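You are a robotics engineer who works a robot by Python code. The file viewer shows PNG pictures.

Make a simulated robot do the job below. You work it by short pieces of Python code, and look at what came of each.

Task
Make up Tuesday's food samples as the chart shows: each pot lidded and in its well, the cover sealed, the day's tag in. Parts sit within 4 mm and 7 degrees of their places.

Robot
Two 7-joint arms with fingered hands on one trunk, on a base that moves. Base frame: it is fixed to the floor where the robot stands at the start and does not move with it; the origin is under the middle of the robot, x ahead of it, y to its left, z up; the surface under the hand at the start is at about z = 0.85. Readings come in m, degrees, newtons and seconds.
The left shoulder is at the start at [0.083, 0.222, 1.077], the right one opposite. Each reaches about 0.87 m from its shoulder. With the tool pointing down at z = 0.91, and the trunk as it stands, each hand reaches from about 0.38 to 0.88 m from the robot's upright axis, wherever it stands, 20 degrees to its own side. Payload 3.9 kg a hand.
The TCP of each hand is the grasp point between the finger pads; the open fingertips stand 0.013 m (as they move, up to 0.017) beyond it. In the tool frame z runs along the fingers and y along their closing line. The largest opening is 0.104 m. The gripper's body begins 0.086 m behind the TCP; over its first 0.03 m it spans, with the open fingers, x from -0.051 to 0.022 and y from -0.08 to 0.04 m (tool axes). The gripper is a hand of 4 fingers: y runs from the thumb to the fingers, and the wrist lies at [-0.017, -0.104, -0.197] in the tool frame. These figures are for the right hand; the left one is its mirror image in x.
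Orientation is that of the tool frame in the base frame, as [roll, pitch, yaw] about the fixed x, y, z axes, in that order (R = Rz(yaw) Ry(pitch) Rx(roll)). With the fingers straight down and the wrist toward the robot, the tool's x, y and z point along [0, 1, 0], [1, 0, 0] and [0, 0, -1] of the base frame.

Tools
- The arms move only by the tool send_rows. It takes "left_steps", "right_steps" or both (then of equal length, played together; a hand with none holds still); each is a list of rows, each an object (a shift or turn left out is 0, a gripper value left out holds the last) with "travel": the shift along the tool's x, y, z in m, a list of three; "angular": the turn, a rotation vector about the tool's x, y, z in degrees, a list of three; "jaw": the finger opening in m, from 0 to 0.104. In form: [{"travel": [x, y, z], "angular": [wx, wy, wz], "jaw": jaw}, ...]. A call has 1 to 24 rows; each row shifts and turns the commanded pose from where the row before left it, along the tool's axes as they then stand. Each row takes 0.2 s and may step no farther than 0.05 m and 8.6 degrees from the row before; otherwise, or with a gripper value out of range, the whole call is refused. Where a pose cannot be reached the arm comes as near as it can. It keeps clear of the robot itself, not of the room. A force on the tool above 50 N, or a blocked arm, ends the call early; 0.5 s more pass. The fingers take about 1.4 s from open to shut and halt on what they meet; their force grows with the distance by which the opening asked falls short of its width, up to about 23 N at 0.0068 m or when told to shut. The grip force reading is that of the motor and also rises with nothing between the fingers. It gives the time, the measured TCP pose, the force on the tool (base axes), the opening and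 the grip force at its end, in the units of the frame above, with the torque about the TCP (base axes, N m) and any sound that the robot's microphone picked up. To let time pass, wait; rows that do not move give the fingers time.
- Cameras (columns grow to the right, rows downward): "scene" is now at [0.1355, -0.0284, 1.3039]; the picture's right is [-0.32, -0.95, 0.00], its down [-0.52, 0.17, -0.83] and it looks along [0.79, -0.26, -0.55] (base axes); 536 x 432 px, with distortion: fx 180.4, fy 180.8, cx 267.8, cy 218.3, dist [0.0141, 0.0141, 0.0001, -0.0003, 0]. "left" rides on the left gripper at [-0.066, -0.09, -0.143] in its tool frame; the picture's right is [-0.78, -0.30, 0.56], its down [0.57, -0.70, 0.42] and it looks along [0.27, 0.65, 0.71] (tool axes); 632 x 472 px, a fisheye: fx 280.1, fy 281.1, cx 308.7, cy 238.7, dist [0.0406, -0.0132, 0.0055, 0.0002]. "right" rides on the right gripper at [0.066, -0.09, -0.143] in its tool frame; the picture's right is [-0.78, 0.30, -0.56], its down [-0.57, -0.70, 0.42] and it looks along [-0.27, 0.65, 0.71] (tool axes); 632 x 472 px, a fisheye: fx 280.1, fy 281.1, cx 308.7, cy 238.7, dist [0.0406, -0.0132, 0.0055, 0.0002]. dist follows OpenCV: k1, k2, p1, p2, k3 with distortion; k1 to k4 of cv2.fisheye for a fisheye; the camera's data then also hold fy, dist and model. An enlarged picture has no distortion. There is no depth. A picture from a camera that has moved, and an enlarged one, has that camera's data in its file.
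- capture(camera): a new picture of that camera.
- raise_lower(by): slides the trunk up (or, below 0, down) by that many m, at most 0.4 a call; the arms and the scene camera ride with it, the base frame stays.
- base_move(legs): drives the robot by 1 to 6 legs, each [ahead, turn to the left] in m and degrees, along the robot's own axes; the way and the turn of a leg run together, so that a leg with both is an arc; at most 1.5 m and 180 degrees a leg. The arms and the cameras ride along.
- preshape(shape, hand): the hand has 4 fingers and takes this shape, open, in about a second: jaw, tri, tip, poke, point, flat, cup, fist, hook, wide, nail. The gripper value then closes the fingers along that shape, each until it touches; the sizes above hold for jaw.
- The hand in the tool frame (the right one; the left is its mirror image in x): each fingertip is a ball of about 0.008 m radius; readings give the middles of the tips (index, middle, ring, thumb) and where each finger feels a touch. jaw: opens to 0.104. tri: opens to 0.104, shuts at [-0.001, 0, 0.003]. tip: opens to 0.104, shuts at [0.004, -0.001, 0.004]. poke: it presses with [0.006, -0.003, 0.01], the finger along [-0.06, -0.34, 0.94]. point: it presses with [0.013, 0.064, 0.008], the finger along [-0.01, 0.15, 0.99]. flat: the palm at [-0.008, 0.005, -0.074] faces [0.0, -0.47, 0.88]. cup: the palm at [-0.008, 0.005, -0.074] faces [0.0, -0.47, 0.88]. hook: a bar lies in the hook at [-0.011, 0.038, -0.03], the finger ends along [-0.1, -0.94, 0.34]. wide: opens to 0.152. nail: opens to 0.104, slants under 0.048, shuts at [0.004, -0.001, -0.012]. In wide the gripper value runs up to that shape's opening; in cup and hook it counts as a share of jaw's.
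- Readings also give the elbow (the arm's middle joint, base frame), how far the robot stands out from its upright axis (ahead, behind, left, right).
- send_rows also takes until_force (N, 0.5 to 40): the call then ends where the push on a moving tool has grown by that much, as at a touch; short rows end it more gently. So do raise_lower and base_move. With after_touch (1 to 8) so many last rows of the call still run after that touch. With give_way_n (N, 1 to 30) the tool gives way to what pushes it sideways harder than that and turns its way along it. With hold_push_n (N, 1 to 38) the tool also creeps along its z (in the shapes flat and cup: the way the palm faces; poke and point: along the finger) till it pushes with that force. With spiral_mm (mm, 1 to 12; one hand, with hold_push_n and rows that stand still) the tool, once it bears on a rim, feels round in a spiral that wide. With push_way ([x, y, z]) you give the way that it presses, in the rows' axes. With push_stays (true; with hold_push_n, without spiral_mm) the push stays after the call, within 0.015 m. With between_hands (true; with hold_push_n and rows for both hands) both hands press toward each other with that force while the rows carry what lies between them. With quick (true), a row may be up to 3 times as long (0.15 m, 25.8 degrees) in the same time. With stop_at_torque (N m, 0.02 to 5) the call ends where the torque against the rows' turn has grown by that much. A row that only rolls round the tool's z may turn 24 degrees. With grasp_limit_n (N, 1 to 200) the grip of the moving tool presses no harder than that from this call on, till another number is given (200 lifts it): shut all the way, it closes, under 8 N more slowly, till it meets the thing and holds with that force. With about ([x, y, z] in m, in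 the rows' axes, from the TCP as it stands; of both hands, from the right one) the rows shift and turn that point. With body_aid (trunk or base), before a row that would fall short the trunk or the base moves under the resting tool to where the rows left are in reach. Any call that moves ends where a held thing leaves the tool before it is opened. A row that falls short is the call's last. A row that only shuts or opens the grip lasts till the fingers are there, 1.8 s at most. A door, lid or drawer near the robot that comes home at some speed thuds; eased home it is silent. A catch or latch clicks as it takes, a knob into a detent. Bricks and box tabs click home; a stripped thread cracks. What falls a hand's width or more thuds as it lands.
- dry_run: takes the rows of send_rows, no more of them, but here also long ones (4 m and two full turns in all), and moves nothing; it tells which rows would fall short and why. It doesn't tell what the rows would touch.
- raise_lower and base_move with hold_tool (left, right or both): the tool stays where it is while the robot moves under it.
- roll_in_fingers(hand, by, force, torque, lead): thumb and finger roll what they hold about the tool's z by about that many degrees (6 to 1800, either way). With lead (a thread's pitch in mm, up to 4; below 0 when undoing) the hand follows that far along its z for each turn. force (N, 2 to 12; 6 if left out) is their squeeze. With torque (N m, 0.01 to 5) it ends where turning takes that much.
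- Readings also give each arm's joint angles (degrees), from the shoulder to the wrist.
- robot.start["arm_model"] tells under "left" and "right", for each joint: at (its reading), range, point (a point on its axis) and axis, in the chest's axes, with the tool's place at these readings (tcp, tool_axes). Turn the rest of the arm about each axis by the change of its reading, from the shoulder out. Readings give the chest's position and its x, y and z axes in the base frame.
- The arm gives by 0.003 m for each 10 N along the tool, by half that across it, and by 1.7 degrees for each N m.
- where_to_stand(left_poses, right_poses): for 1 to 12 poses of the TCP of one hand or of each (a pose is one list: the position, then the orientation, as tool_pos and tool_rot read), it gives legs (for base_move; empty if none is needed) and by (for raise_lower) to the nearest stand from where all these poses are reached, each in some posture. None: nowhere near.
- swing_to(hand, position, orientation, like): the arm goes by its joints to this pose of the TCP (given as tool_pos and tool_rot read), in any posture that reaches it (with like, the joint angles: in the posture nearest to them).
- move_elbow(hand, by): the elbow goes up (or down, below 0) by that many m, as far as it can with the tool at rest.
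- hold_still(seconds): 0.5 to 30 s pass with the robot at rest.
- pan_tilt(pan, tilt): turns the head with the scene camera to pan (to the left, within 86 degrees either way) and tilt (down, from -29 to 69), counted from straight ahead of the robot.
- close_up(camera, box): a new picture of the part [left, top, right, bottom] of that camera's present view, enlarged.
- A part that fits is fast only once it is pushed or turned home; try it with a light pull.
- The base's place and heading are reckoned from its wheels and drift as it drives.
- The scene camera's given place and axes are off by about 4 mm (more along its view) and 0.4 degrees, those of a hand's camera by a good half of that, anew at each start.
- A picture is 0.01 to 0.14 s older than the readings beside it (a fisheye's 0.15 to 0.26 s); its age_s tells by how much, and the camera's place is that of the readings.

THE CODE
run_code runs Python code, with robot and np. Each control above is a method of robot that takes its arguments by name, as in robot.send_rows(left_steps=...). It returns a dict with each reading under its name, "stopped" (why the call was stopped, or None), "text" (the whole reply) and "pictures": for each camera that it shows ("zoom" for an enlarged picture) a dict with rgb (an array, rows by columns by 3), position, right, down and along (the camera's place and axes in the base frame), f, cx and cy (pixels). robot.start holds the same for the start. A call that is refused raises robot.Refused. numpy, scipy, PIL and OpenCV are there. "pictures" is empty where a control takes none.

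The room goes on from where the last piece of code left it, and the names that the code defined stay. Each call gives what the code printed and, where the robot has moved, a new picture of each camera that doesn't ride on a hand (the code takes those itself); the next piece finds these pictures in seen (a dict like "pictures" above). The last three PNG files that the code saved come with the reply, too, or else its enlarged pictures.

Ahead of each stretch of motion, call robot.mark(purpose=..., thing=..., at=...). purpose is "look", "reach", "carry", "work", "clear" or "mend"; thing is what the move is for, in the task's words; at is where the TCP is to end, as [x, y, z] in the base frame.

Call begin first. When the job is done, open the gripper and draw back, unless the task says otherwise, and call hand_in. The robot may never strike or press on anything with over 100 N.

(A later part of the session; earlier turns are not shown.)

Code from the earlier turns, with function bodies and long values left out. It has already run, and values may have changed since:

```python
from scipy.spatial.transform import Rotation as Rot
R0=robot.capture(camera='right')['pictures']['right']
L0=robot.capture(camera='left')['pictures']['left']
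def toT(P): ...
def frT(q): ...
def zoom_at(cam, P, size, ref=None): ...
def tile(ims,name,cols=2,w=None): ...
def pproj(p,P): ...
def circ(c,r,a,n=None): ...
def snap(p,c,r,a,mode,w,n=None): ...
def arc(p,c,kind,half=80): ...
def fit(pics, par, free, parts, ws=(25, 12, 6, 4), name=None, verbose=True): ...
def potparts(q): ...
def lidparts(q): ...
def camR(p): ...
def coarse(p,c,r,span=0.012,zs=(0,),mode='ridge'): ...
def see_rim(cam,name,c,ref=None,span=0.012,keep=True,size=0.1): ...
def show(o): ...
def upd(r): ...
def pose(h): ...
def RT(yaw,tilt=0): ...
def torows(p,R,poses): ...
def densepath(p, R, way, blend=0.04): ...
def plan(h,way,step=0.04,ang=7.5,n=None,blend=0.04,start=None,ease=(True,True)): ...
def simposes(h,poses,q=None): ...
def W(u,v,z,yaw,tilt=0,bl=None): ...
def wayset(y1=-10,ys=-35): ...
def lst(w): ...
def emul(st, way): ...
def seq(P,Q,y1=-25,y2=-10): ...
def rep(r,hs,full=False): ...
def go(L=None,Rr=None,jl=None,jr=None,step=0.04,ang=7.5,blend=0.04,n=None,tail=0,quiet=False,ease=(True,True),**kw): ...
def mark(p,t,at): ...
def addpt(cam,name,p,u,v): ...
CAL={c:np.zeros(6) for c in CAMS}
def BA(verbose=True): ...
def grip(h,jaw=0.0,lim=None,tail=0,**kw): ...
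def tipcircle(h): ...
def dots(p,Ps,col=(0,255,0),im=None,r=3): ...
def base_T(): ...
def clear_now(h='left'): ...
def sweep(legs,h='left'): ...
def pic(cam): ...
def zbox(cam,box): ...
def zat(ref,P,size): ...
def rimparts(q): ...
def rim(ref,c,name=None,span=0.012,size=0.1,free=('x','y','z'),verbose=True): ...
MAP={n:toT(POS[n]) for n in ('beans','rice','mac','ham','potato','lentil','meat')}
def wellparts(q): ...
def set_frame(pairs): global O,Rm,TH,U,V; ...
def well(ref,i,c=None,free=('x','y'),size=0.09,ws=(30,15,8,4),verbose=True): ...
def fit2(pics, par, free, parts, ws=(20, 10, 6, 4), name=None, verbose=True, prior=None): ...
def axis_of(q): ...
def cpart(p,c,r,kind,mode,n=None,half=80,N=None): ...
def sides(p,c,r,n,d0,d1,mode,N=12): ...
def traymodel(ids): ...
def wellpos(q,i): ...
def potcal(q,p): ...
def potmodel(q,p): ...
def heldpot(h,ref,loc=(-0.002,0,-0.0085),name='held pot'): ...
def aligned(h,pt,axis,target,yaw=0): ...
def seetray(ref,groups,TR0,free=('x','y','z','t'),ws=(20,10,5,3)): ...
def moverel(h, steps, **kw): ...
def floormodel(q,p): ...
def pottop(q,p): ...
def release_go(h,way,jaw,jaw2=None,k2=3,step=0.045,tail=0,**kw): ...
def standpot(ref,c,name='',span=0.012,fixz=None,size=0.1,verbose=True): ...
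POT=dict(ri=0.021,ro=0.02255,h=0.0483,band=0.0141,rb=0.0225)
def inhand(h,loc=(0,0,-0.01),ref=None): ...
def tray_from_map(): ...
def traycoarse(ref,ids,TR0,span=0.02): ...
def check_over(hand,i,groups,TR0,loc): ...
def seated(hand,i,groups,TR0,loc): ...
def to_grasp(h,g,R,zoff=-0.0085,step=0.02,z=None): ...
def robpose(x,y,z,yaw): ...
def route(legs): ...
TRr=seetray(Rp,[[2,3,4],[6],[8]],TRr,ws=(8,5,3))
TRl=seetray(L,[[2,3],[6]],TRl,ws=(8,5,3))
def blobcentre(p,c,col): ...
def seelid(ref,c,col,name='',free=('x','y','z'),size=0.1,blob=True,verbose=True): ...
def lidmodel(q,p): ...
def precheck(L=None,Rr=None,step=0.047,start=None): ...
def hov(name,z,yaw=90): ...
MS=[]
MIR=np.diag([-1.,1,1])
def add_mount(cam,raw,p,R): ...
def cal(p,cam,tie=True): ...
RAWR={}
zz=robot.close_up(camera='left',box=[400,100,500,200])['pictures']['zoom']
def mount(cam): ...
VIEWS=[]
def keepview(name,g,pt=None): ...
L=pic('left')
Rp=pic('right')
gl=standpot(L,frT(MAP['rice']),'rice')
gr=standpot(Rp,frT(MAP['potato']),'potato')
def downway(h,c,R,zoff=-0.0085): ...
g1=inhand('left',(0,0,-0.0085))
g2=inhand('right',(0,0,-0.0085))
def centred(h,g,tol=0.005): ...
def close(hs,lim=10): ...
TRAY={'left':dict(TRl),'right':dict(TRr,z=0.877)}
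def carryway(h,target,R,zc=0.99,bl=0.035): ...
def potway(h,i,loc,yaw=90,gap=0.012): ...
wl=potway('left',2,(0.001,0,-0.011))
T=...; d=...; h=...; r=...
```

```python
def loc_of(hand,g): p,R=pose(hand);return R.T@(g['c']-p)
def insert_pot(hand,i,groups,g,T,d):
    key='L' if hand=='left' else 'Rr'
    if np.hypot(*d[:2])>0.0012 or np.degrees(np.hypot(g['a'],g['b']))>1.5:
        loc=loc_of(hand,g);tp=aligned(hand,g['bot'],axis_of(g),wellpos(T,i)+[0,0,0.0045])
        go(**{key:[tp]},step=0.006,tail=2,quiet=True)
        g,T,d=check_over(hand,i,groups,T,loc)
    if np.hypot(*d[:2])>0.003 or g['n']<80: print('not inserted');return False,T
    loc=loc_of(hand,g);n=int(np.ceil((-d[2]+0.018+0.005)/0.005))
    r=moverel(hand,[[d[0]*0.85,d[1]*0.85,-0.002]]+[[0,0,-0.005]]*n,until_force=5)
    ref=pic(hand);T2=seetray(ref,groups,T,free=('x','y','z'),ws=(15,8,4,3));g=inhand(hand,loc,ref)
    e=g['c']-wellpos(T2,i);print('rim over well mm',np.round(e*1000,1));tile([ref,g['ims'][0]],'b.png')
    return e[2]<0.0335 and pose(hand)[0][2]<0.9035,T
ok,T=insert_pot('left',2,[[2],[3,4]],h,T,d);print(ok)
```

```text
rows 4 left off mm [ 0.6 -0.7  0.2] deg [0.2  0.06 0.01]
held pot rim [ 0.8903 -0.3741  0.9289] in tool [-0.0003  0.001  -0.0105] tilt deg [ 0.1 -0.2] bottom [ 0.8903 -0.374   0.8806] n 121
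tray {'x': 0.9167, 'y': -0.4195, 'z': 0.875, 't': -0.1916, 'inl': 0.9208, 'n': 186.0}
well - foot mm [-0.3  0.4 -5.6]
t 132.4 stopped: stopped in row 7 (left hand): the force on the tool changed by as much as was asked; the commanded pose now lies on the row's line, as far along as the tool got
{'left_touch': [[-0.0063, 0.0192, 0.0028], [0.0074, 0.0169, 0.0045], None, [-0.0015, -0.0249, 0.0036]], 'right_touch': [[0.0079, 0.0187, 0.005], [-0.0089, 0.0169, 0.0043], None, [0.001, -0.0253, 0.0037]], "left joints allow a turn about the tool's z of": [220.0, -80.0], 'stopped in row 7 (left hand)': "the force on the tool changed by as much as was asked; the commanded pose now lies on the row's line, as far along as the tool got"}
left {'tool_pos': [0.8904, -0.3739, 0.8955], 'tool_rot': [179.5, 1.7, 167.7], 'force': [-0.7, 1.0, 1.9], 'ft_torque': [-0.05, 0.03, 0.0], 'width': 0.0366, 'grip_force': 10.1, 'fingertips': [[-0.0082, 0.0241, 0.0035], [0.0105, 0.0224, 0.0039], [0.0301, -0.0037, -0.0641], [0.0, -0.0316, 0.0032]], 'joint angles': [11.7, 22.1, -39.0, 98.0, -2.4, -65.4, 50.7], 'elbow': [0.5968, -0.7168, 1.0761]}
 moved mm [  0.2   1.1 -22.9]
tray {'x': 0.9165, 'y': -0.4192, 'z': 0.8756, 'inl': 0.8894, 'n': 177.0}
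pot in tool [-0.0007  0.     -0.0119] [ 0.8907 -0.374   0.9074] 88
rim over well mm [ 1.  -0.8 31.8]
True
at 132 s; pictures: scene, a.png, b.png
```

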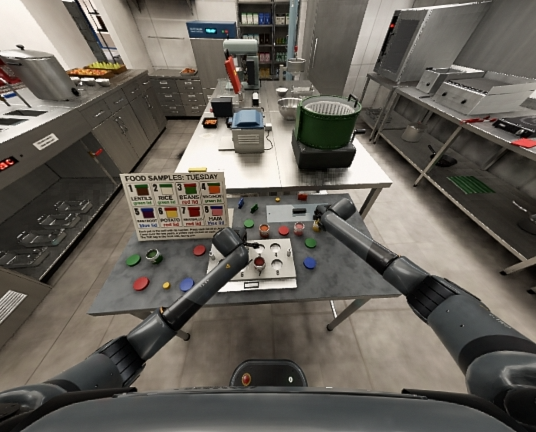

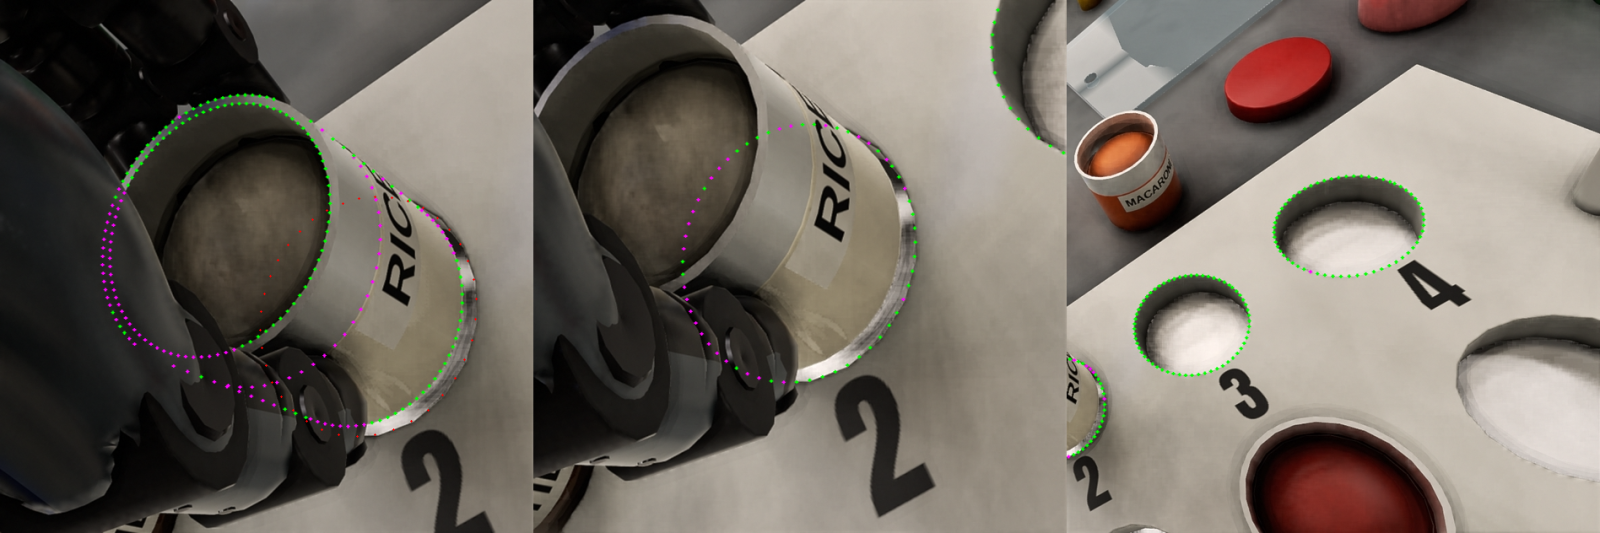

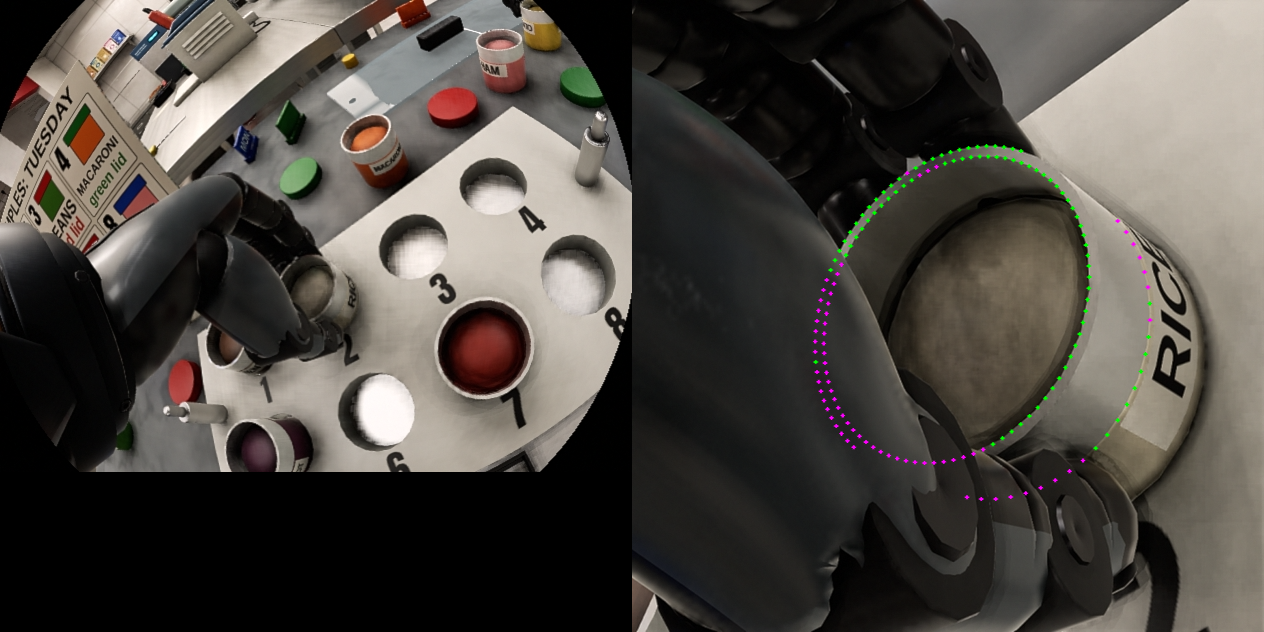

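```python
FILLED={1,2,5,7}
def traymodel(ids):
    def m(q,p):
        out=[]
        for i in ids:
            c=wellpos(q,i)
            out.append(cpart(p,c,q['r'],'near','out_light',None,85,40) if i in FILLED else cpart(p,c,q['r'],'all','edge',N=60))
        return out
    return m
def slim(T): return {k:T[k] for k in ('x','y','z','t','r')}
TRAY['left']=slim(T)
def swap(rel,wrel,jaw,jaw2,oth=None,woth=None,step=0.045,tail=2,k2=3,jo=None):
    # hand rel opens and follows wrel; the other hand follows woth at the same time
    ways={rel:wrel}
    if oth: ways[oth]=woth
    m=max(len(plan(h,w,step)) for h,w in ways.items());rows={}
    for h,w in ways.items():
        rs=torows(*pose(h),plan(h,w,step,n=m))
        if h==rel and jaw2: rs[min(k2,m-1)]['jaw']=float(jaw2)
        if h==oth and jo: rs[0]['jaw']=float(jo)
        rows[h+'_steps']=[{'jaw':float(jaw)} if h==rel else {'travel':[0,0,0]}]+rs+[{'travel':[0,0,0]}]*tail
    r=upd(robot.send_rows(**rows));rep(r,ways)
    for h,w in ways.items():print(' rows',m,h,'off mm',np.round((pose(h)[0]-w[-1][0])*1000,1))
    return r
wl=carryway('left',*hov('beans',0.935),zc=0.975,bl=0.025);wr=potway('right',6,(0,-0.001,-0.008))
mark('carry','potato pot',np.r_[wellpos(TRAY['right'],6)[:2],0.897])
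if precheck(wl,wr):
    r=swap('left',wl,0.056,0.068,'right',wr)
    h,T,d=check_over('right',6,[[6],[1,2],[5]],TRAY['right'],(0,-0.001,-0.008))
    tile([pic('left'),pic('right')],'b.png')
```

```text
check: 14 rows; every row is in reach ; arms apart 0.172 chart 0.071
t 137.0 stopped: None
{'left_mean force': [0.02, 0.37, -0.56], 'right_mean force': [0.16, -0.05, -0.63], 'right_touch': [[0.0085, 0.0185, 0.0054], [-0.0091, 0.0164, 0.0049], None, [0.0012, -0.0232, 0.0042]], "left joints allow a turn about the tool's z of": [110.0, -180.0], "right joints allow a turn about the tool's z of": [40.0, -170.0]}
left {'tool_pos': [0.5246, -0.3177, 0.9315], 'tool_rot': [179.9, 0.2, 167.9], 'force': [-1.0, 0.4, 0.0], 'ft_torque': [0.0, -0.02, 0.0], 'width': 0.0683, 'grip_force': 0.1, 'fingertips': [[-0.0106, 0.0419, 0.0037], [0.0103, 0.0407, 0.0034], [0.0299, -0.0081, -0.0537], [0.0, -0.0432, 0.0039]], 'joint angles': [-6.6, 49.8, -1.5, 98.8, 43.2, -51.5, 10.3], 'elbow': [0.4464, -0.7672, 1.1532]}
right {'tool_pos': [0.8776, -0.4502, 0.93], 'tool_rot': [-179.9, 0.1, 167.8], 'force': [0.1, -0.1, -0.7], 'ft_torque': [0.0, 0.06, -0.01], 'width': 0.0334, 'grip_force': 10.3, 'fingertips': [[0.0088, 0.024, 0.004], [-0.0109, 0.023, 0.0036], [-0.0299, -0.0047, -0.0639], [0.0, -0.0296, 0.0025]], 'joint angles': [31.4, 10.4, -68.4, 93.4, -3.2, -83.2, 76.0], 'elbow': [1.1421, -0.7723, 1.0994]}
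 rows 14 left off mm [-0.6 -0.3 -3.5]
 rows 14 right off mm [-0.1  0.6  0.2]
held pot rim [ 0.8769 -0.4502  0.9367] in tool [ 0.0006 -0.0002 -0.0067] tilt deg [-0.3  0.4] bottom [ 0.8772 -0.4505  0.8884] n 144
tray {'x': 0.9196, 'y': -0.4181, 'z': 0.8725, 't': -0.1868, 'inl': 0.8019, 'n': 166.0}
well - foot mm [  0.6  -0.3 -15.8]
at 137 s; pictures: scene, a.png, b.png
```

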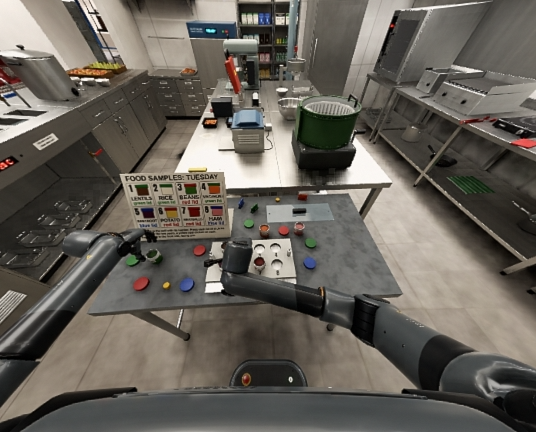

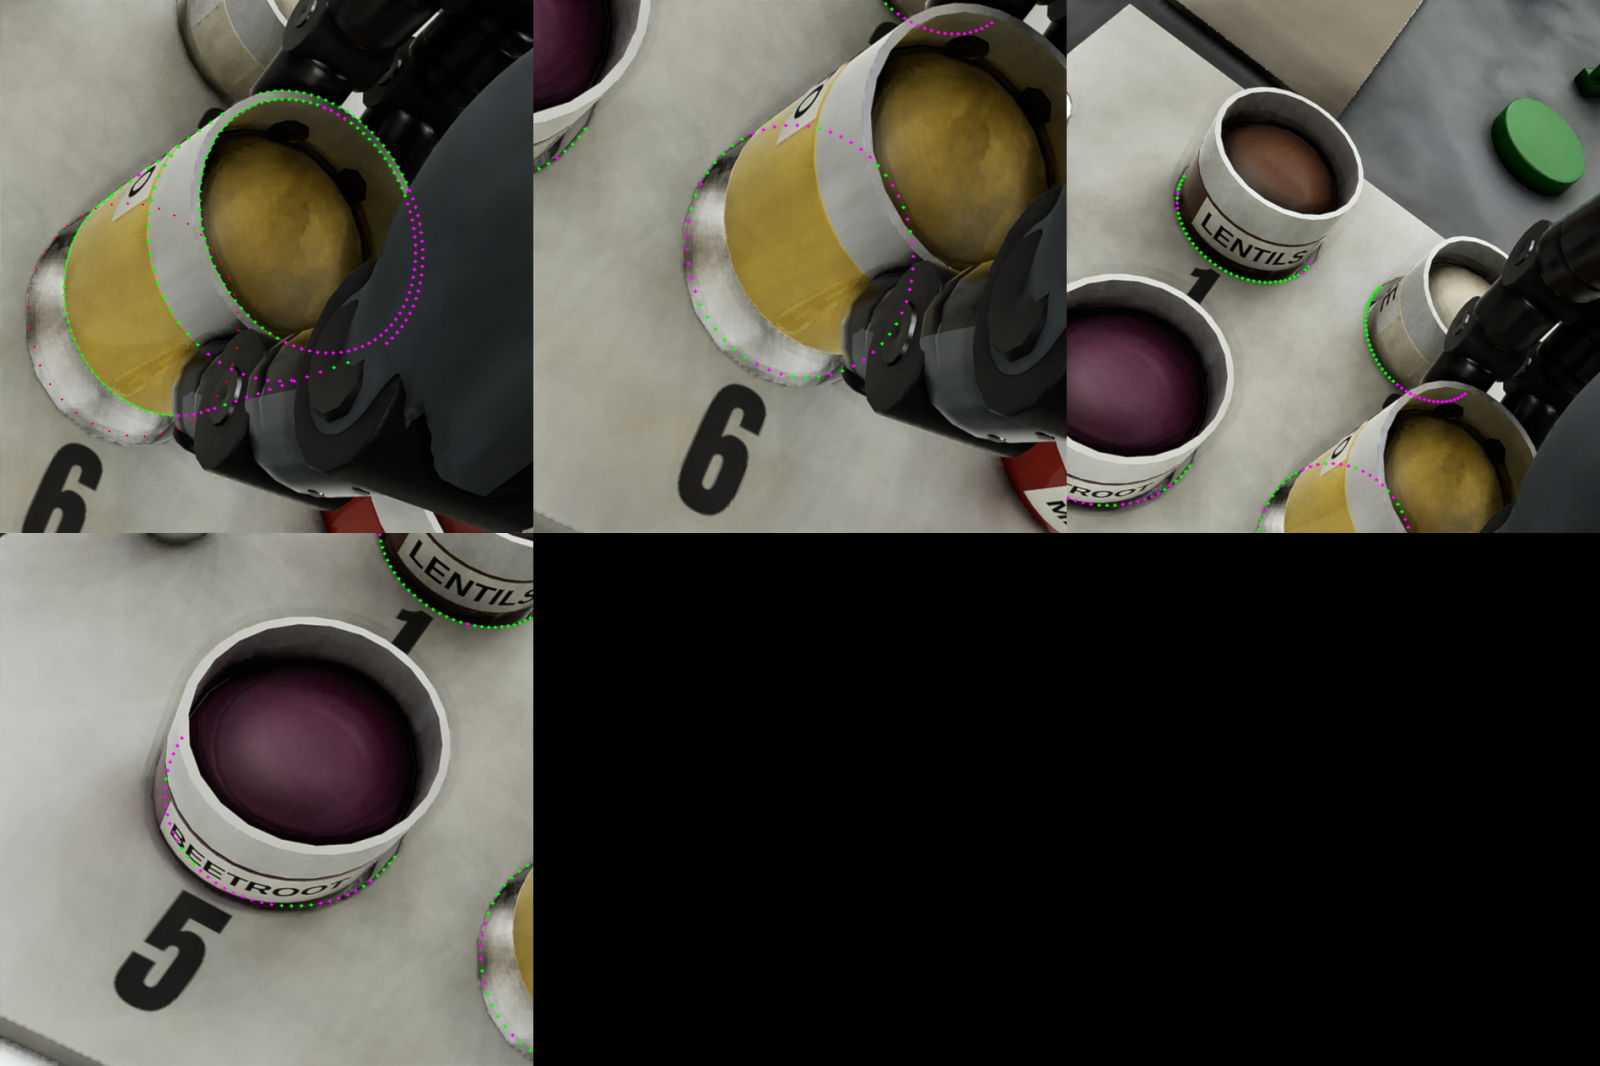

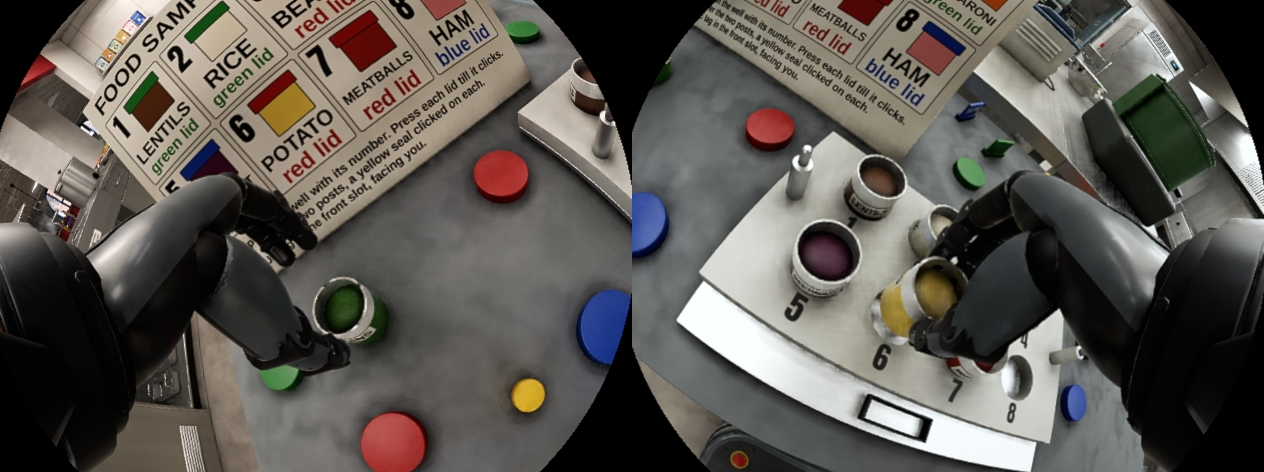

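```python
def topmodel(q,p):
    c=np.array([q['x'],q['y'],q['z']]);n=axis_of(q)
    return [cpart(p,c,q['ri'],'all','out_light',n),cpart(p,c,q['ro'],'far','edge',n,85)]
def seerim(ref,c,name='',verbose=True):
    z=zat(ref,np.array(c),0.075);best=None
    for d in ((0,0),(0.004,0),(-0.004,0),(0,0.004),(0,-0.004)):
        g=fit2([z],dict(POT,x=c[0]+d[0],y=c[1]+d[1],z=c[2]),['x','y','z'],lambda q,p:topmodel(q,p)[:1],ws=(25,12,6),verbose=False)
        g=fit2([z],g,['x','y','z'],topmodel,ws=(5,3),verbose=False)
        if best is None or g['n']>best['n']:best=g
    best['p']=z
    if verbose:print(name,best['c'],best['n'])
    return best
def wellarc(ref,c,half=100):
    z=zat(ref,np.array(c),0.075);best=None
    for d in ((0,0),(0.003,0),(-0.003,0),(0,0.003),(0,-0.003),(0.002,0.002),(-0.002,-0.002),(0.002,-0.002),(-0.002,0.002)):
        g=fit2([z],dict(x=c[0]+d[0],y=c[1]+d[1],z=c[2],r=0.0235),['x','y'],lambda q,p:[cpart(p,np.array([q['x'],q['y'],q['z']]),q['r'],'near','edge',None,half,70)],ws=(10,5,3),verbose=False)
        if best is None or g['n']>best['n']:best=g
    best['p']=z;print('well arc',best['c'],best['n']);return best
Rp=pic('right');T0=TRAY['right']
rs={i:seerim(Rp,wellpos(T0,i)+[0,0,0.030],'rim %d'%i) for i in (1,5)}
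for i in rs:print(rs[i]['c']-wellpos(T0,i))
zt=np.mean([g['z'] for g in rs.values()])-0.0305
wa=wellarc(Rp,np.r_[wellpos(T0,6)[:2],zt]);print('d',wa['c']-h['bot'],'from rims',(rs[5]['c']+0.07*np.array([np.cos(T0['t']),np.sin(T0['t']),0]))-h['bot'])
w8=fit2([zat(Rp,wellpos(T0,8),0.08)],dict(T0),['x','y','z'],traymodel([8]),ws=(25,12,6,3));print(wellpos(w8,6)-h['bot'])
tile([g['ims'][0] for g in rs.values()]+wa['ims']+w8['ims'],'a.png')
```

```text
rim 1 [ 0.8228 -0.359   0.9069] 134
rim 5 [ 0.8063 -0.4401  0.9067] 135
[-0.0014  0.0008  0.0299]
[-0.0024 -0.0018  0.0297]
well arc [ 0.8772 -0.4518  0.8763] 50
d [ 0.0001 -0.0012 -0.0121] from rims [-0.0022 -0.0031  0.0183]
 {'x': 0.9173, 'y': -0.4209, 'z': 0.8777, 'inl': 0.9474, 'n': 54.0}
[-0.0019 -0.0029 -0.0107]
at 137 s; pictures: a.png
```

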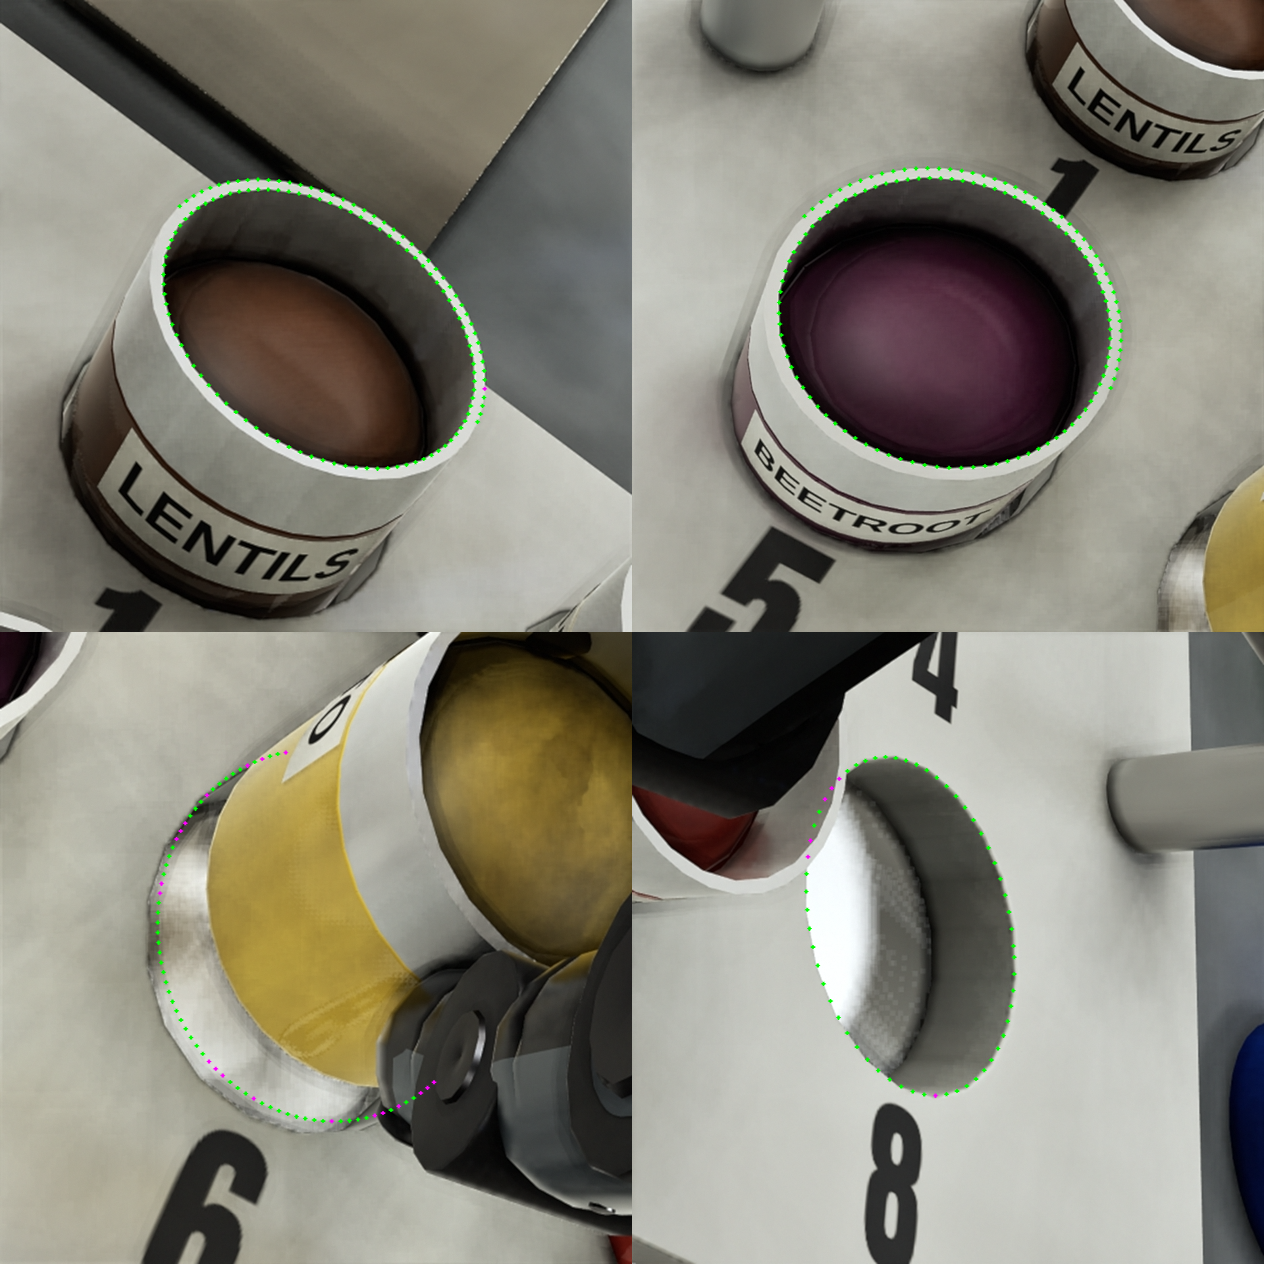

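```python
def est_tray(ref,T0,rims=(),empt=()):
    ds=[]
    for i in rims:
        g=seerim(ref,wellpos(T0,i)+[0,0,0.030],verbose=False)
        if g['n']>75: ds.append(g['c']-[0,0,0.030]-wellpos(T0,i));print(' rim',i,np.round(ds[-1]*1000,1),g['n'])
    for i in empt:
        g=fit2([zat(ref,wellpos(T0,i),0.08)],dict(T0),['x','y','z'],traymodel([i]),ws=(25,12,6,3),verbose=False)
        if g['n']>45: ds.append(wellpos(g,i)-wellpos(T0,i));print(' well',i,np.round(ds[-1]*1000,1),g['n'])
    d=np.mean(ds,0);T=slim(T0);T['x']+=d[0];T['y']+=d[1];T['z']+=d[2];return T
def check_over(hand,i,groups,T0,loc):
    ref=pic(hand);g=heldpot(hand,ref,loc);T=est_tray(ref,T0,*groups);c=wellpos(T,i);z=zat(ref,c,0.075)
    a=fit2([z],dict(x=c[0],y=c[1],z=c[2],r=0.0235),['x','y'],lambda q,p:[cpart(p,np.array([q['x'],q['y'],q['z']]),q['r'],'near','out_light',None,80,60)],ws=(7,4,3),verbose=False)
    e=a['c']-c;print(' own edge says',np.round(e*1000,1),a['n'])
    if a['n']>30 and np.linalg.norm(e)<0.002: T['x']+=0.5*e[0];T['y']+=0.5*e[1]
    d=wellpos(T,i)-g['bot'];print('well - foot mm',np.round(d*1000,1))
    tile([g['ims'][0],dots(z,circ(wellpos(T,i),0.0235,np.linspace(0,6.28,90)),(255,0,0),None,1)],'a.png');return g,T,d
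def insert_pot(hand,i,groups,g,T,d):
    key='L' if hand=='left' else 'Rr'
    if np.hypot(*d[:2])>0.0012 or np.degrees(np.hypot(g['a'],g['b']))>1.5:
        loc=loc_of(hand,g);tp=aligned(hand,g['bot'],axis_of(g),wellpos(T,i)+[0,0,0.0045])
        go(**{key:[tp]},step=0.006,tail=2,quiet=True)
        g,T,d=check_over(hand,i,groups,T,loc)
    if np.hypot(*d[:2])>0.003 or g['n']<80: print('not inserted');return False,T
    loc=loc_of(hand,g);n=int(np.ceil((-d[2]+0.018+0.005)/0.005));z0=pose(hand)[0][2]
    r=moverel(hand,[[d[0]*0.85,d[1]*0.85,-0.002]]+[[0,0,-0.005]]*n,until_force=5)
    ref=pic(hand);T2=est_tray(ref,T,*groups);g=inhand(hand,loc,ref)
    e=g['c']-wellpos(T2,i);print('rim over well mm',np.round(e*1000,1));tile([ref,g['ims'][0]],'b.png')
    return e[2]<0.0335 and z0-pose(hand)[0][2]>-d[2]+0.014,T
G=((1,5),(8,))
h,T,d=check_over('right',6,G,TRAY['right'],(0.0005,0,-0.007))
ok,T=insert_pot('right',6,G,h,T,d);print(ok)
```

```text
held pot rim [ 0.877  -0.4502  0.9367] in tool [ 0.0006 -0.0002 -0.0067] tilt deg [-0.3  0.4] bottom [ 0.8772 -0.4505  0.8884] n 147
 rim 1 [-1.4  0.8 -0.1] 134
 rim 5 [-2.4 -1.8 -0.3] 135
 well 8 [-2.2 -1.6  0.7] 54
 own edge says [ 0.4 -1.3  0. ] 50
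well - foot mm [ -1.6  -2.8 -11.3]
 rows 4 right off mm [-0.1 -0.3 -0.4] deg [ 0.16 -0.17 -0.  ]
held pot rim [ 0.8754 -0.4538  0.9297] in tool [ 0.0006 -0.0003 -0.0069] tilt deg [ 0.1 -0.2] bottom [ 0.8753 -0.4537  0.8814] n 144
 rim 1 [ 2.4  1.6 -0.2] 135
 rim 5 [ 1.2 -1.  -0.5] 135
 well 8 [ 1.5 -1.  -0.4] 56
 own edge says [-0.5  0.4  0. ] 40
well - foot mm [ 1.8  0.4 -4.7]
t 139.9 stopped: stopped in row 7 (right hand): the force on the tool changed by as much as was asked; the commanded pose now lies on the row's line, as far along as the tool got
{'right_touch': [[0.0081, 0.0192, 0.0051], [-0.0092, 0.0171, 0.0053], None, [0.0004, -0.0244, 0.004]], "right joints allow a turn about the tool's z of": [30.0, -160.0], 'stopped in row 7 (right hand)': "the force on the tool changed by as much as was asked; the commanded pose now lies on the row's line, as far along as the tool got"}
right {'tool_pos': [0.8774, -0.4515, 0.9009], 'tool_rot': [179.8, -0.4, 167.7], 'force': [-0.1, 0.4, -0.8], 'ft_torque': [0.0, 0.0, 0.02], 'width': 0.0334, 'grip_force': 10.1, 'fingertips': [[0.0088, 0.024, 0.004], [-0.0109, 0.023, 0.0036], [-0.0299, -0.0047, -0.0639], [-0.0009, -0.0308, 0.0033]], 'joint angles': [29.7, 10.0, -70.0, 89.6, -5.6, -78.8, 78.1], 'elbow': [1.139, -0.7794, 1.095]}
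 moved mm [  1.3   2.1 -21.9]
 rim 1 [ 1.1  4.  -0.4] 135
 rim 5 [-0.1  1.3 -0.3] 135
 well 8 [-0.1  1.1  0.6] 49
pot in tool [ 0.0004 -0.0008 -0.0074] [ 0.8769 -0.4522  0.9083] 93
rim over well mm [-0.5 -1.1 31.6]
True
at 140 s; pictures: scene, a.png, b.png
```

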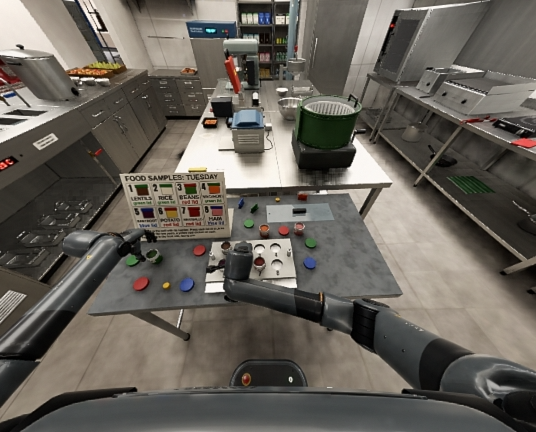

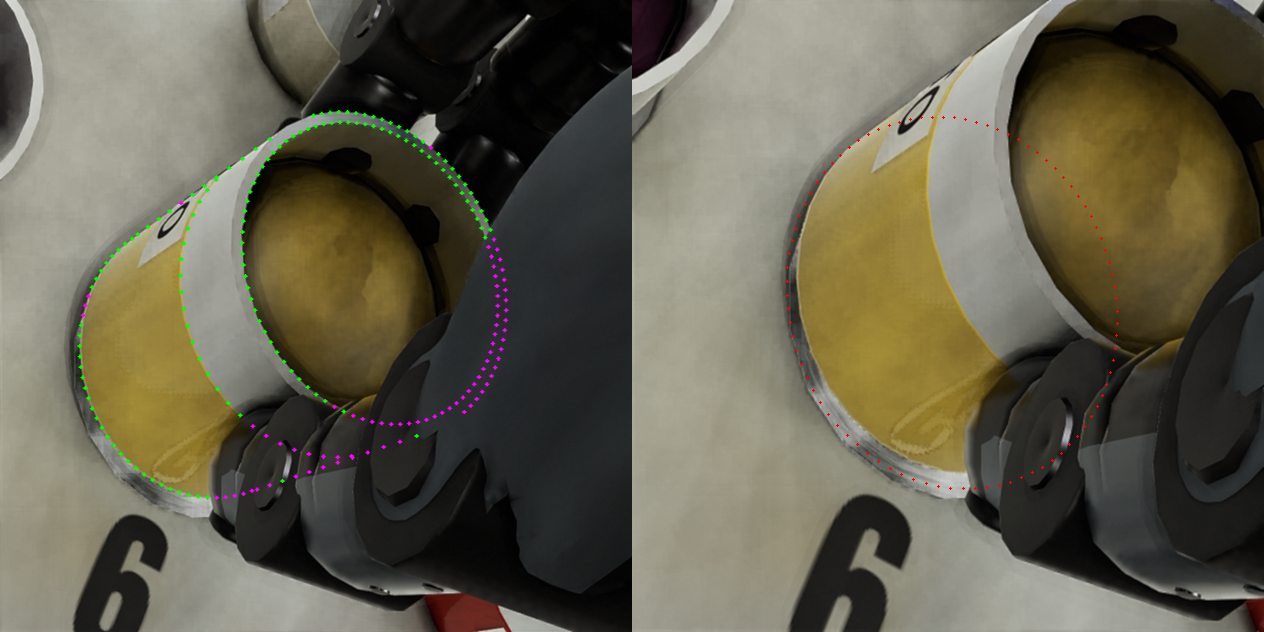

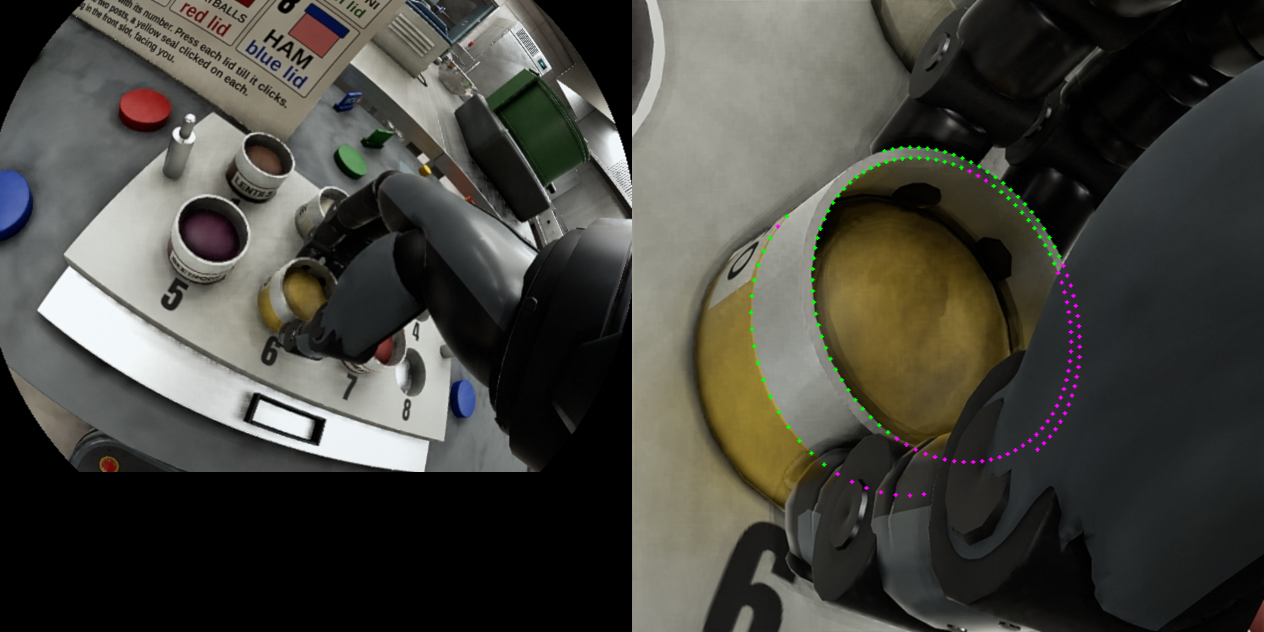

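```python
FILLED.add(6);TRAY['right']=slim(T)
def pick_pot(hand,name,yaw=90):
    ref=pic(hand);g=standpot(ref,frT(MAP[name]),name,0.02);print(' vs map',np.round((toT(g['c'])-MAP[name])*1000,1))
    if g['n']<90: tile([ref,g['ims'][0]],'a.png');return None
    mark('reach',name+' pot',g['c']-[0,0,0.0085])
    r=go(**{'L' if hand=='left' else 'Rr':downway(hand,g['c'],RT(yaw))},step=0.02,until_force=4,quiet=True)
    g2=inhand(hand,(0,0,-0.0085));tile([g['ims'][0],g2['ims'][0]],'c.png')
    if r['stopped'] or not centred(hand,g2): print('not closing',r['stopped']);return None
    r=close([hand])
    if not 0.03<r[hand+'_width']<0.05: return None
    return loc_of(hand,g2)*[0.5,0.5,1]
loc=pick_pot('left','beans')
if loc is not None:
    wr=carryway('right',*hov('ham',0.935),zc=0.975,bl=0.025);wl=potway('left',3,loc)
    mark('carry','beans pot',np.r_[wellpos(TRAY['left'],3)[:2],0.897])
    if precheck(wl,wr):
        r=swap('right',wr,0.054,0.068,'left',wl)
        G=((7,),(4,8))
        h,T,d=check_over('left',3,G,TRAY['left'],loc)
```

```text
beans {'x': 0.525, 'y': -0.3162, 'z': 0.898, 'inl': 1.0, 'n': 135.0}
 vs map [-0.4  1.1 -0.4]
 rows 4 left off mm [-2.  -1.6  1.4] deg [-0.04 -0.2  -0.03]
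pot in tool [-0.0002  0.0016 -0.005 ] [ 0.5236 -0.3163  0.8959] 113
t 143.8 stopped: None
{'left_mean force': [0.26, 0.02, 0.13], 'left_touch': [[-0.0084, 0.0197, 0.0049], [0.0087, 0.018, 0.0046], None, [-0.0004, -0.0242, 0.0044]], 'right_mean force': [0.25, 0.15, 0.66], 'right_touch': [[0.0082, 0.0185, 0.0048], [-0.0091, 0.0161, 0.0046], None, [0.001, -0.0254, 0.0028]], "left joints allow a turn about the tool's z of": [100.0, -160.0]}
left {'tool_pos': [0.5228, -0.318, 0.891], 'tool_rot': [179.8, 0.1, 167.9], 'force': [0.2, 0.9, -0.3], 'ft_torque': [0.02, 0.0, -0.03], 'width': 0.0372, 'grip_force': 7.7, 'fingertips': [[-0.0091, 0.0255, 0.0035], [0.011, 0.0233, 0.003], [0.0302, -0.0064, -0.0558], [0.0006, -0.03, 0.0034]], 'joint angles': [-5.4, 47.0, -4.5, 93.2, 41.4, -46.9, 8.4], 'elbow': [0.4605, -0.7613, 1.1393]}
check: 15 rows; every row is in reach ; arms apart 0.055 chart 0.059
t 148.7 stopped: None
{'left_mean force': [-0.03, -0.11, -0.68], 'left_touch': [[-0.0075, 0.0204, 0.0046], [0.0086, 0.0173, 0.0054], None, [0.0002, -0.0241, 0.0043]], 'right_mean force': [0.0, 0.11, -0.15], "left joints allow a turn about the tool's z of": [160.0, -60.0], "right joints allow a turn about the tool's z of": [90.0, -90.0]}
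right {'tool_pos': [1.1661, -0.3286, 0.9374], 'tool_rot': [180.0, 0.0, 167.7], 'force': [-0.9, 0.5, 0.5], 'ft_torque': [-0.02, -0.01, -0.01], 'width': 0.0694, 'grip_force': 0.0, 'fingertips': [[0.0101, 0.0425, 0.0032], [-0.0107, 0.0404, 0.0042], [-0.0304, -0.0066, -0.0531], [-0.0001, -0.0426, 0.0036]], 'joint angles': [35.5, 31.9, -46.7, 81.8, 20.6, -59.0, 48.4], 'elbow': [1.25, -0.7739, 1.1499]}
left {'tool_pos': [0.9583, -0.3862, 0.929], 'tool_rot': [179.8, 0.1, 167.6], 'force': [0.5, -0.5, -1.3], 'ft_torque': [0.01, -0.05, -0.02], 'width': 0.0361, 'grip_force': 10.0, 'fingertips': [[-0.0091, 0.0255, 0.0035], [0.0111, 0.0228, 0.0033], [0.0302, -0.0052, -0.0645], [0.0006, -0.03, 0.0034]], 'joint angles': [20.2, 17.0, -45.4, 96.0, -3.9, -74.8, 55.8], 'elbow': [0.6368, -0.6855, 1.0856]}
 rows 15 right off mm [0.2 0.4 2.4]
 rows 15 left off mm [-0.   1.6 -3.9]
held pot rim [ 0.959  -0.3844  0.9356] in tool [-0.0003  0.0019 -0.0066] tilt deg [ 1.9 -0.4] bottom [ 0.9574 -0.3841  0.8873] n 145
 rim 7 [-1.9 -0.6 -0.3] 135
 well 4 [-0.1  0.   0.1] 55
 well 8 [-0.   0.3 -0.1] 59
 own edge says [ 0.8 -0.7  0. ] 41
well - foot mm [  1.   -3.2 -12.4]
at 149 s; pictures: scene, c.png, a.png
```

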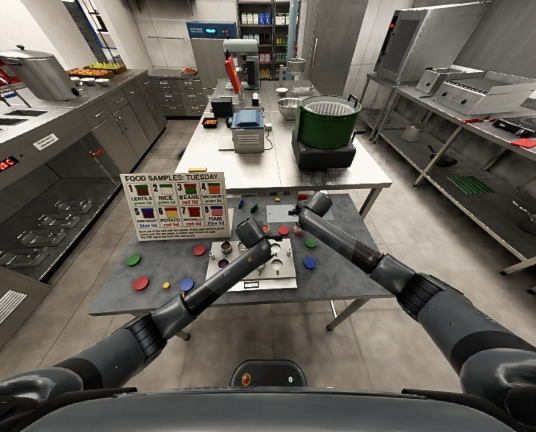

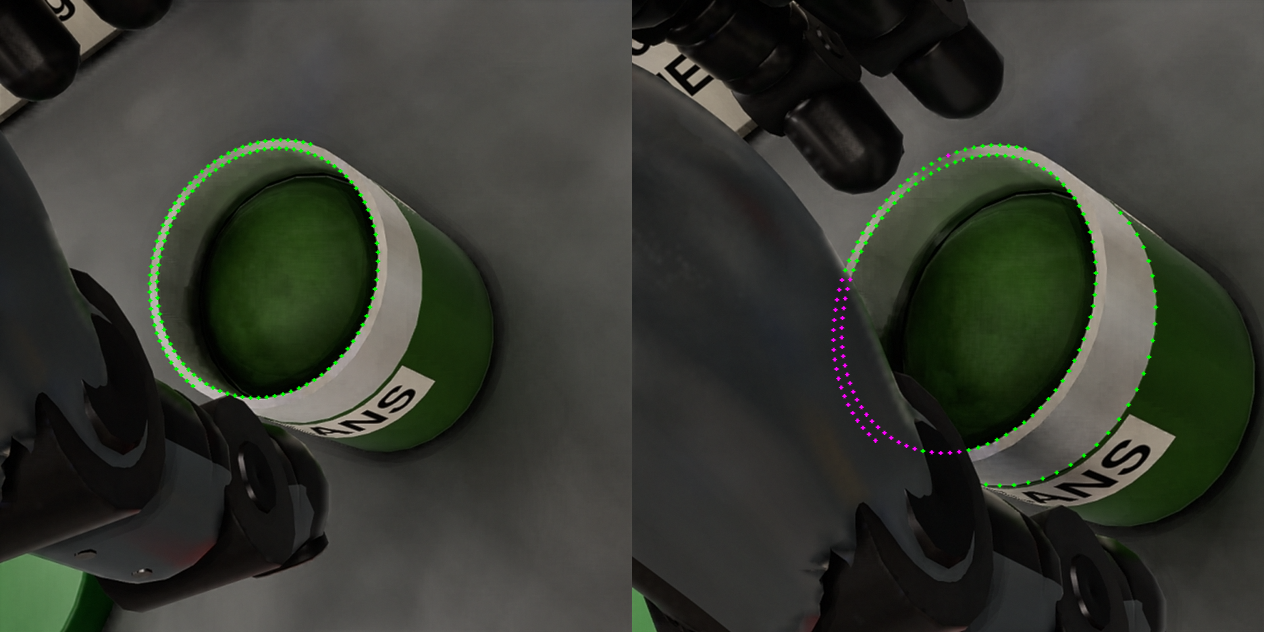

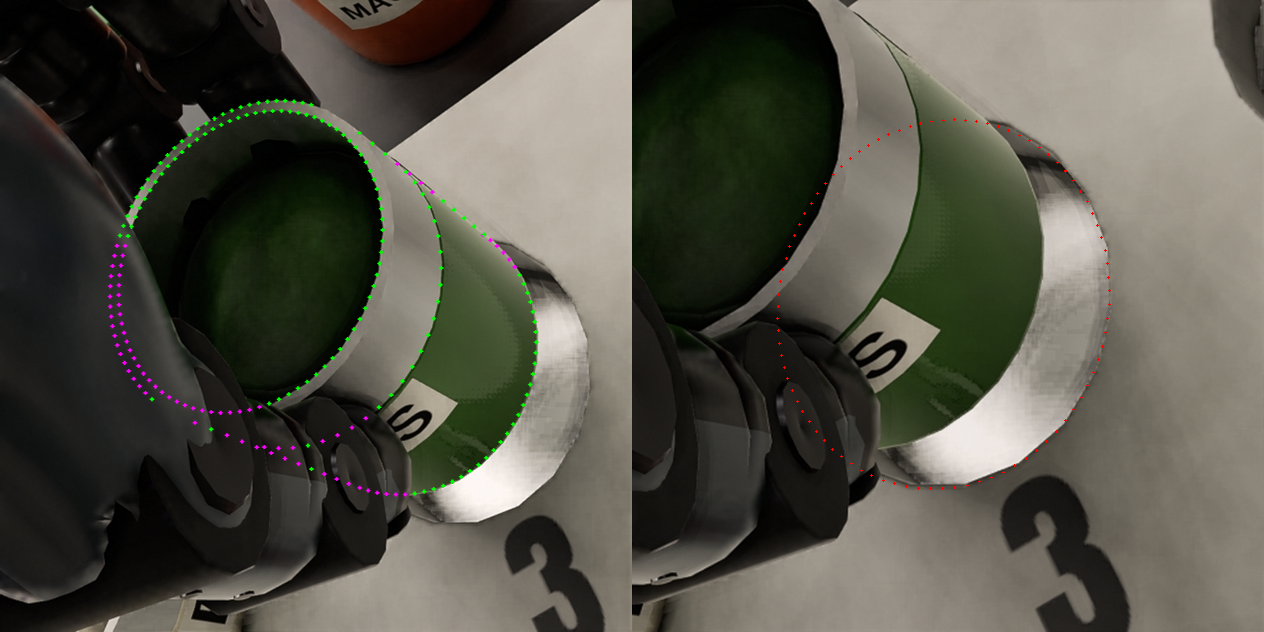

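```python
ok,T=insert_pot('left',3,G,h,T,d);print(ok)
if ok:
    FILLED.add(3);TRAY['left']=slim(T)
    loc=pick_pot('right','ham')
```

```text
rows 4 left off mm [ 1.9 -1.   2.8] deg [-0.14  0.5  -0.11]
held pot rim [ 0.9603 -0.3885  0.9308] in tool [-0.0003  0.0016 -0.0069] tilt deg [-0.4  0.1] bottom [ 0.9607 -0.3886  0.8825] n 141
 rim 7 [0.3 0.1 2.1] 133
 well 4 [2.  0.4 2.1] 57
 well 8 [1.9 0.7 2. ] 60
 own edge says [ 0.9 -0.7  0. ] 38
well - foot mm [-0.4  1.3 -5.4]
t 151.5 stopped: stopped in row 7 (left hand): the force on the tool changed by as much as was asked; the commanded pose now lies on the row's line, as far along as the tool got
{'left_touch': [[-0.0073, 0.0201, 0.0051], [0.0092, 0.0185, 0.0051], None, [-0.0009, -0.0244, 0.0041]], "left joints allow a turn about the tool's z of": [150.0, -60.0], 'stopped in row 7 (left hand)': "the force on the tool changed by as much as was asked; the commanded pose now lies on the row's line, as far along as the tool got"}
left {'tool_pos': [0.9589, -0.3888, 0.8987], 'tool_rot': [-180.0, 1.6, 167.5], 'force': [-0.1, 0.0, 0.7], 'ft_torque': [0.0, -0.01, 0.0], 'width': 0.0368, 'grip_force': 10.3, 'fingertips': [[-0.0091, 0.0255, 0.0035], [0.0108, 0.0234, 0.0037], [0.0302, -0.0052, -0.0645], [-0.0001, -0.0283, 0.0031]], 'joint angles': [18.3, 16.5, -45.9, 92.4, -5.1, -69.2, 57.2], 'elbow': [0.6384, -0.6954, 1.0785]}
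 moved mm [ -1.    1.3 -25.2]
 rim 7 [-3.2 -0.3 -1.2] 135
 well 4 [-1.4  0.1 -1.5] 57
 well 8 [-1.5  0.4 -1.5] 60
pot in tool [-0.0007  0.0015 -0.0075] [ 0.9597 -0.3874  0.9062] 97
rim over well mm [ 1.4 -0.2 30.6]
True
ham {'x': 1.1667, 'y': -0.3295, 'z': 0.8991, 'inl': 0.9688, 'n': 124.0}
 vs map [ 0.9 -0.3  2. ]
 rows 4 right off mm [ 1.8 -0.1  0.1] deg [-0.1   0.02 -0.13]
pot in tool [ 0.0006 -0.001  -0.0041] [ 1.1677 -0.3304  0.8948] 111
t 156.1 stopped: None
{'left_mean force': [0.39, 2.07, 1.0], 'left_touch': [[-0.008, 0.0197, 0.0051], [0.0085, 0.018, 0.0044], None, [-0.0007, -0.0226, 0.0043]], 'right_mean force': [-0.26, 0.11, 0.08], 'right_touch': [[0.0081, 0.0193, 0.0049], [-0.0078, 0.0166, 0.0041], None, [0.0019, -0.0248, 0.004]], "right joints allow a turn about the tool's z of": [80.0, -80.0]}
right {'tool_pos': [1.1685, -0.3291, 0.8906], 'tool_rot': [180.0, 0.0, 167.7], 'force': [-0.6, 1.6, 0.5], 'ft_torque': [-0.02, 0.03, -0.04], 'width': 0.0343, 'grip_force': 9.9, 'fingertips': [[0.0094, 0.024, 0.0041], [-0.0109, 0.0222, 0.0037], [-0.0295, -0.0066, -0.0603], [-0.0002, -0.0304, 0.0033]], 'joint angles': [34.3, 28.8, -48.4, 74.6, 17.8, -52.8, 49.0], 'elbow': [1.2386, -0.7724, 1.1383]}
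at 156 s; pictures: scene, a.png, b.png, c.png
```

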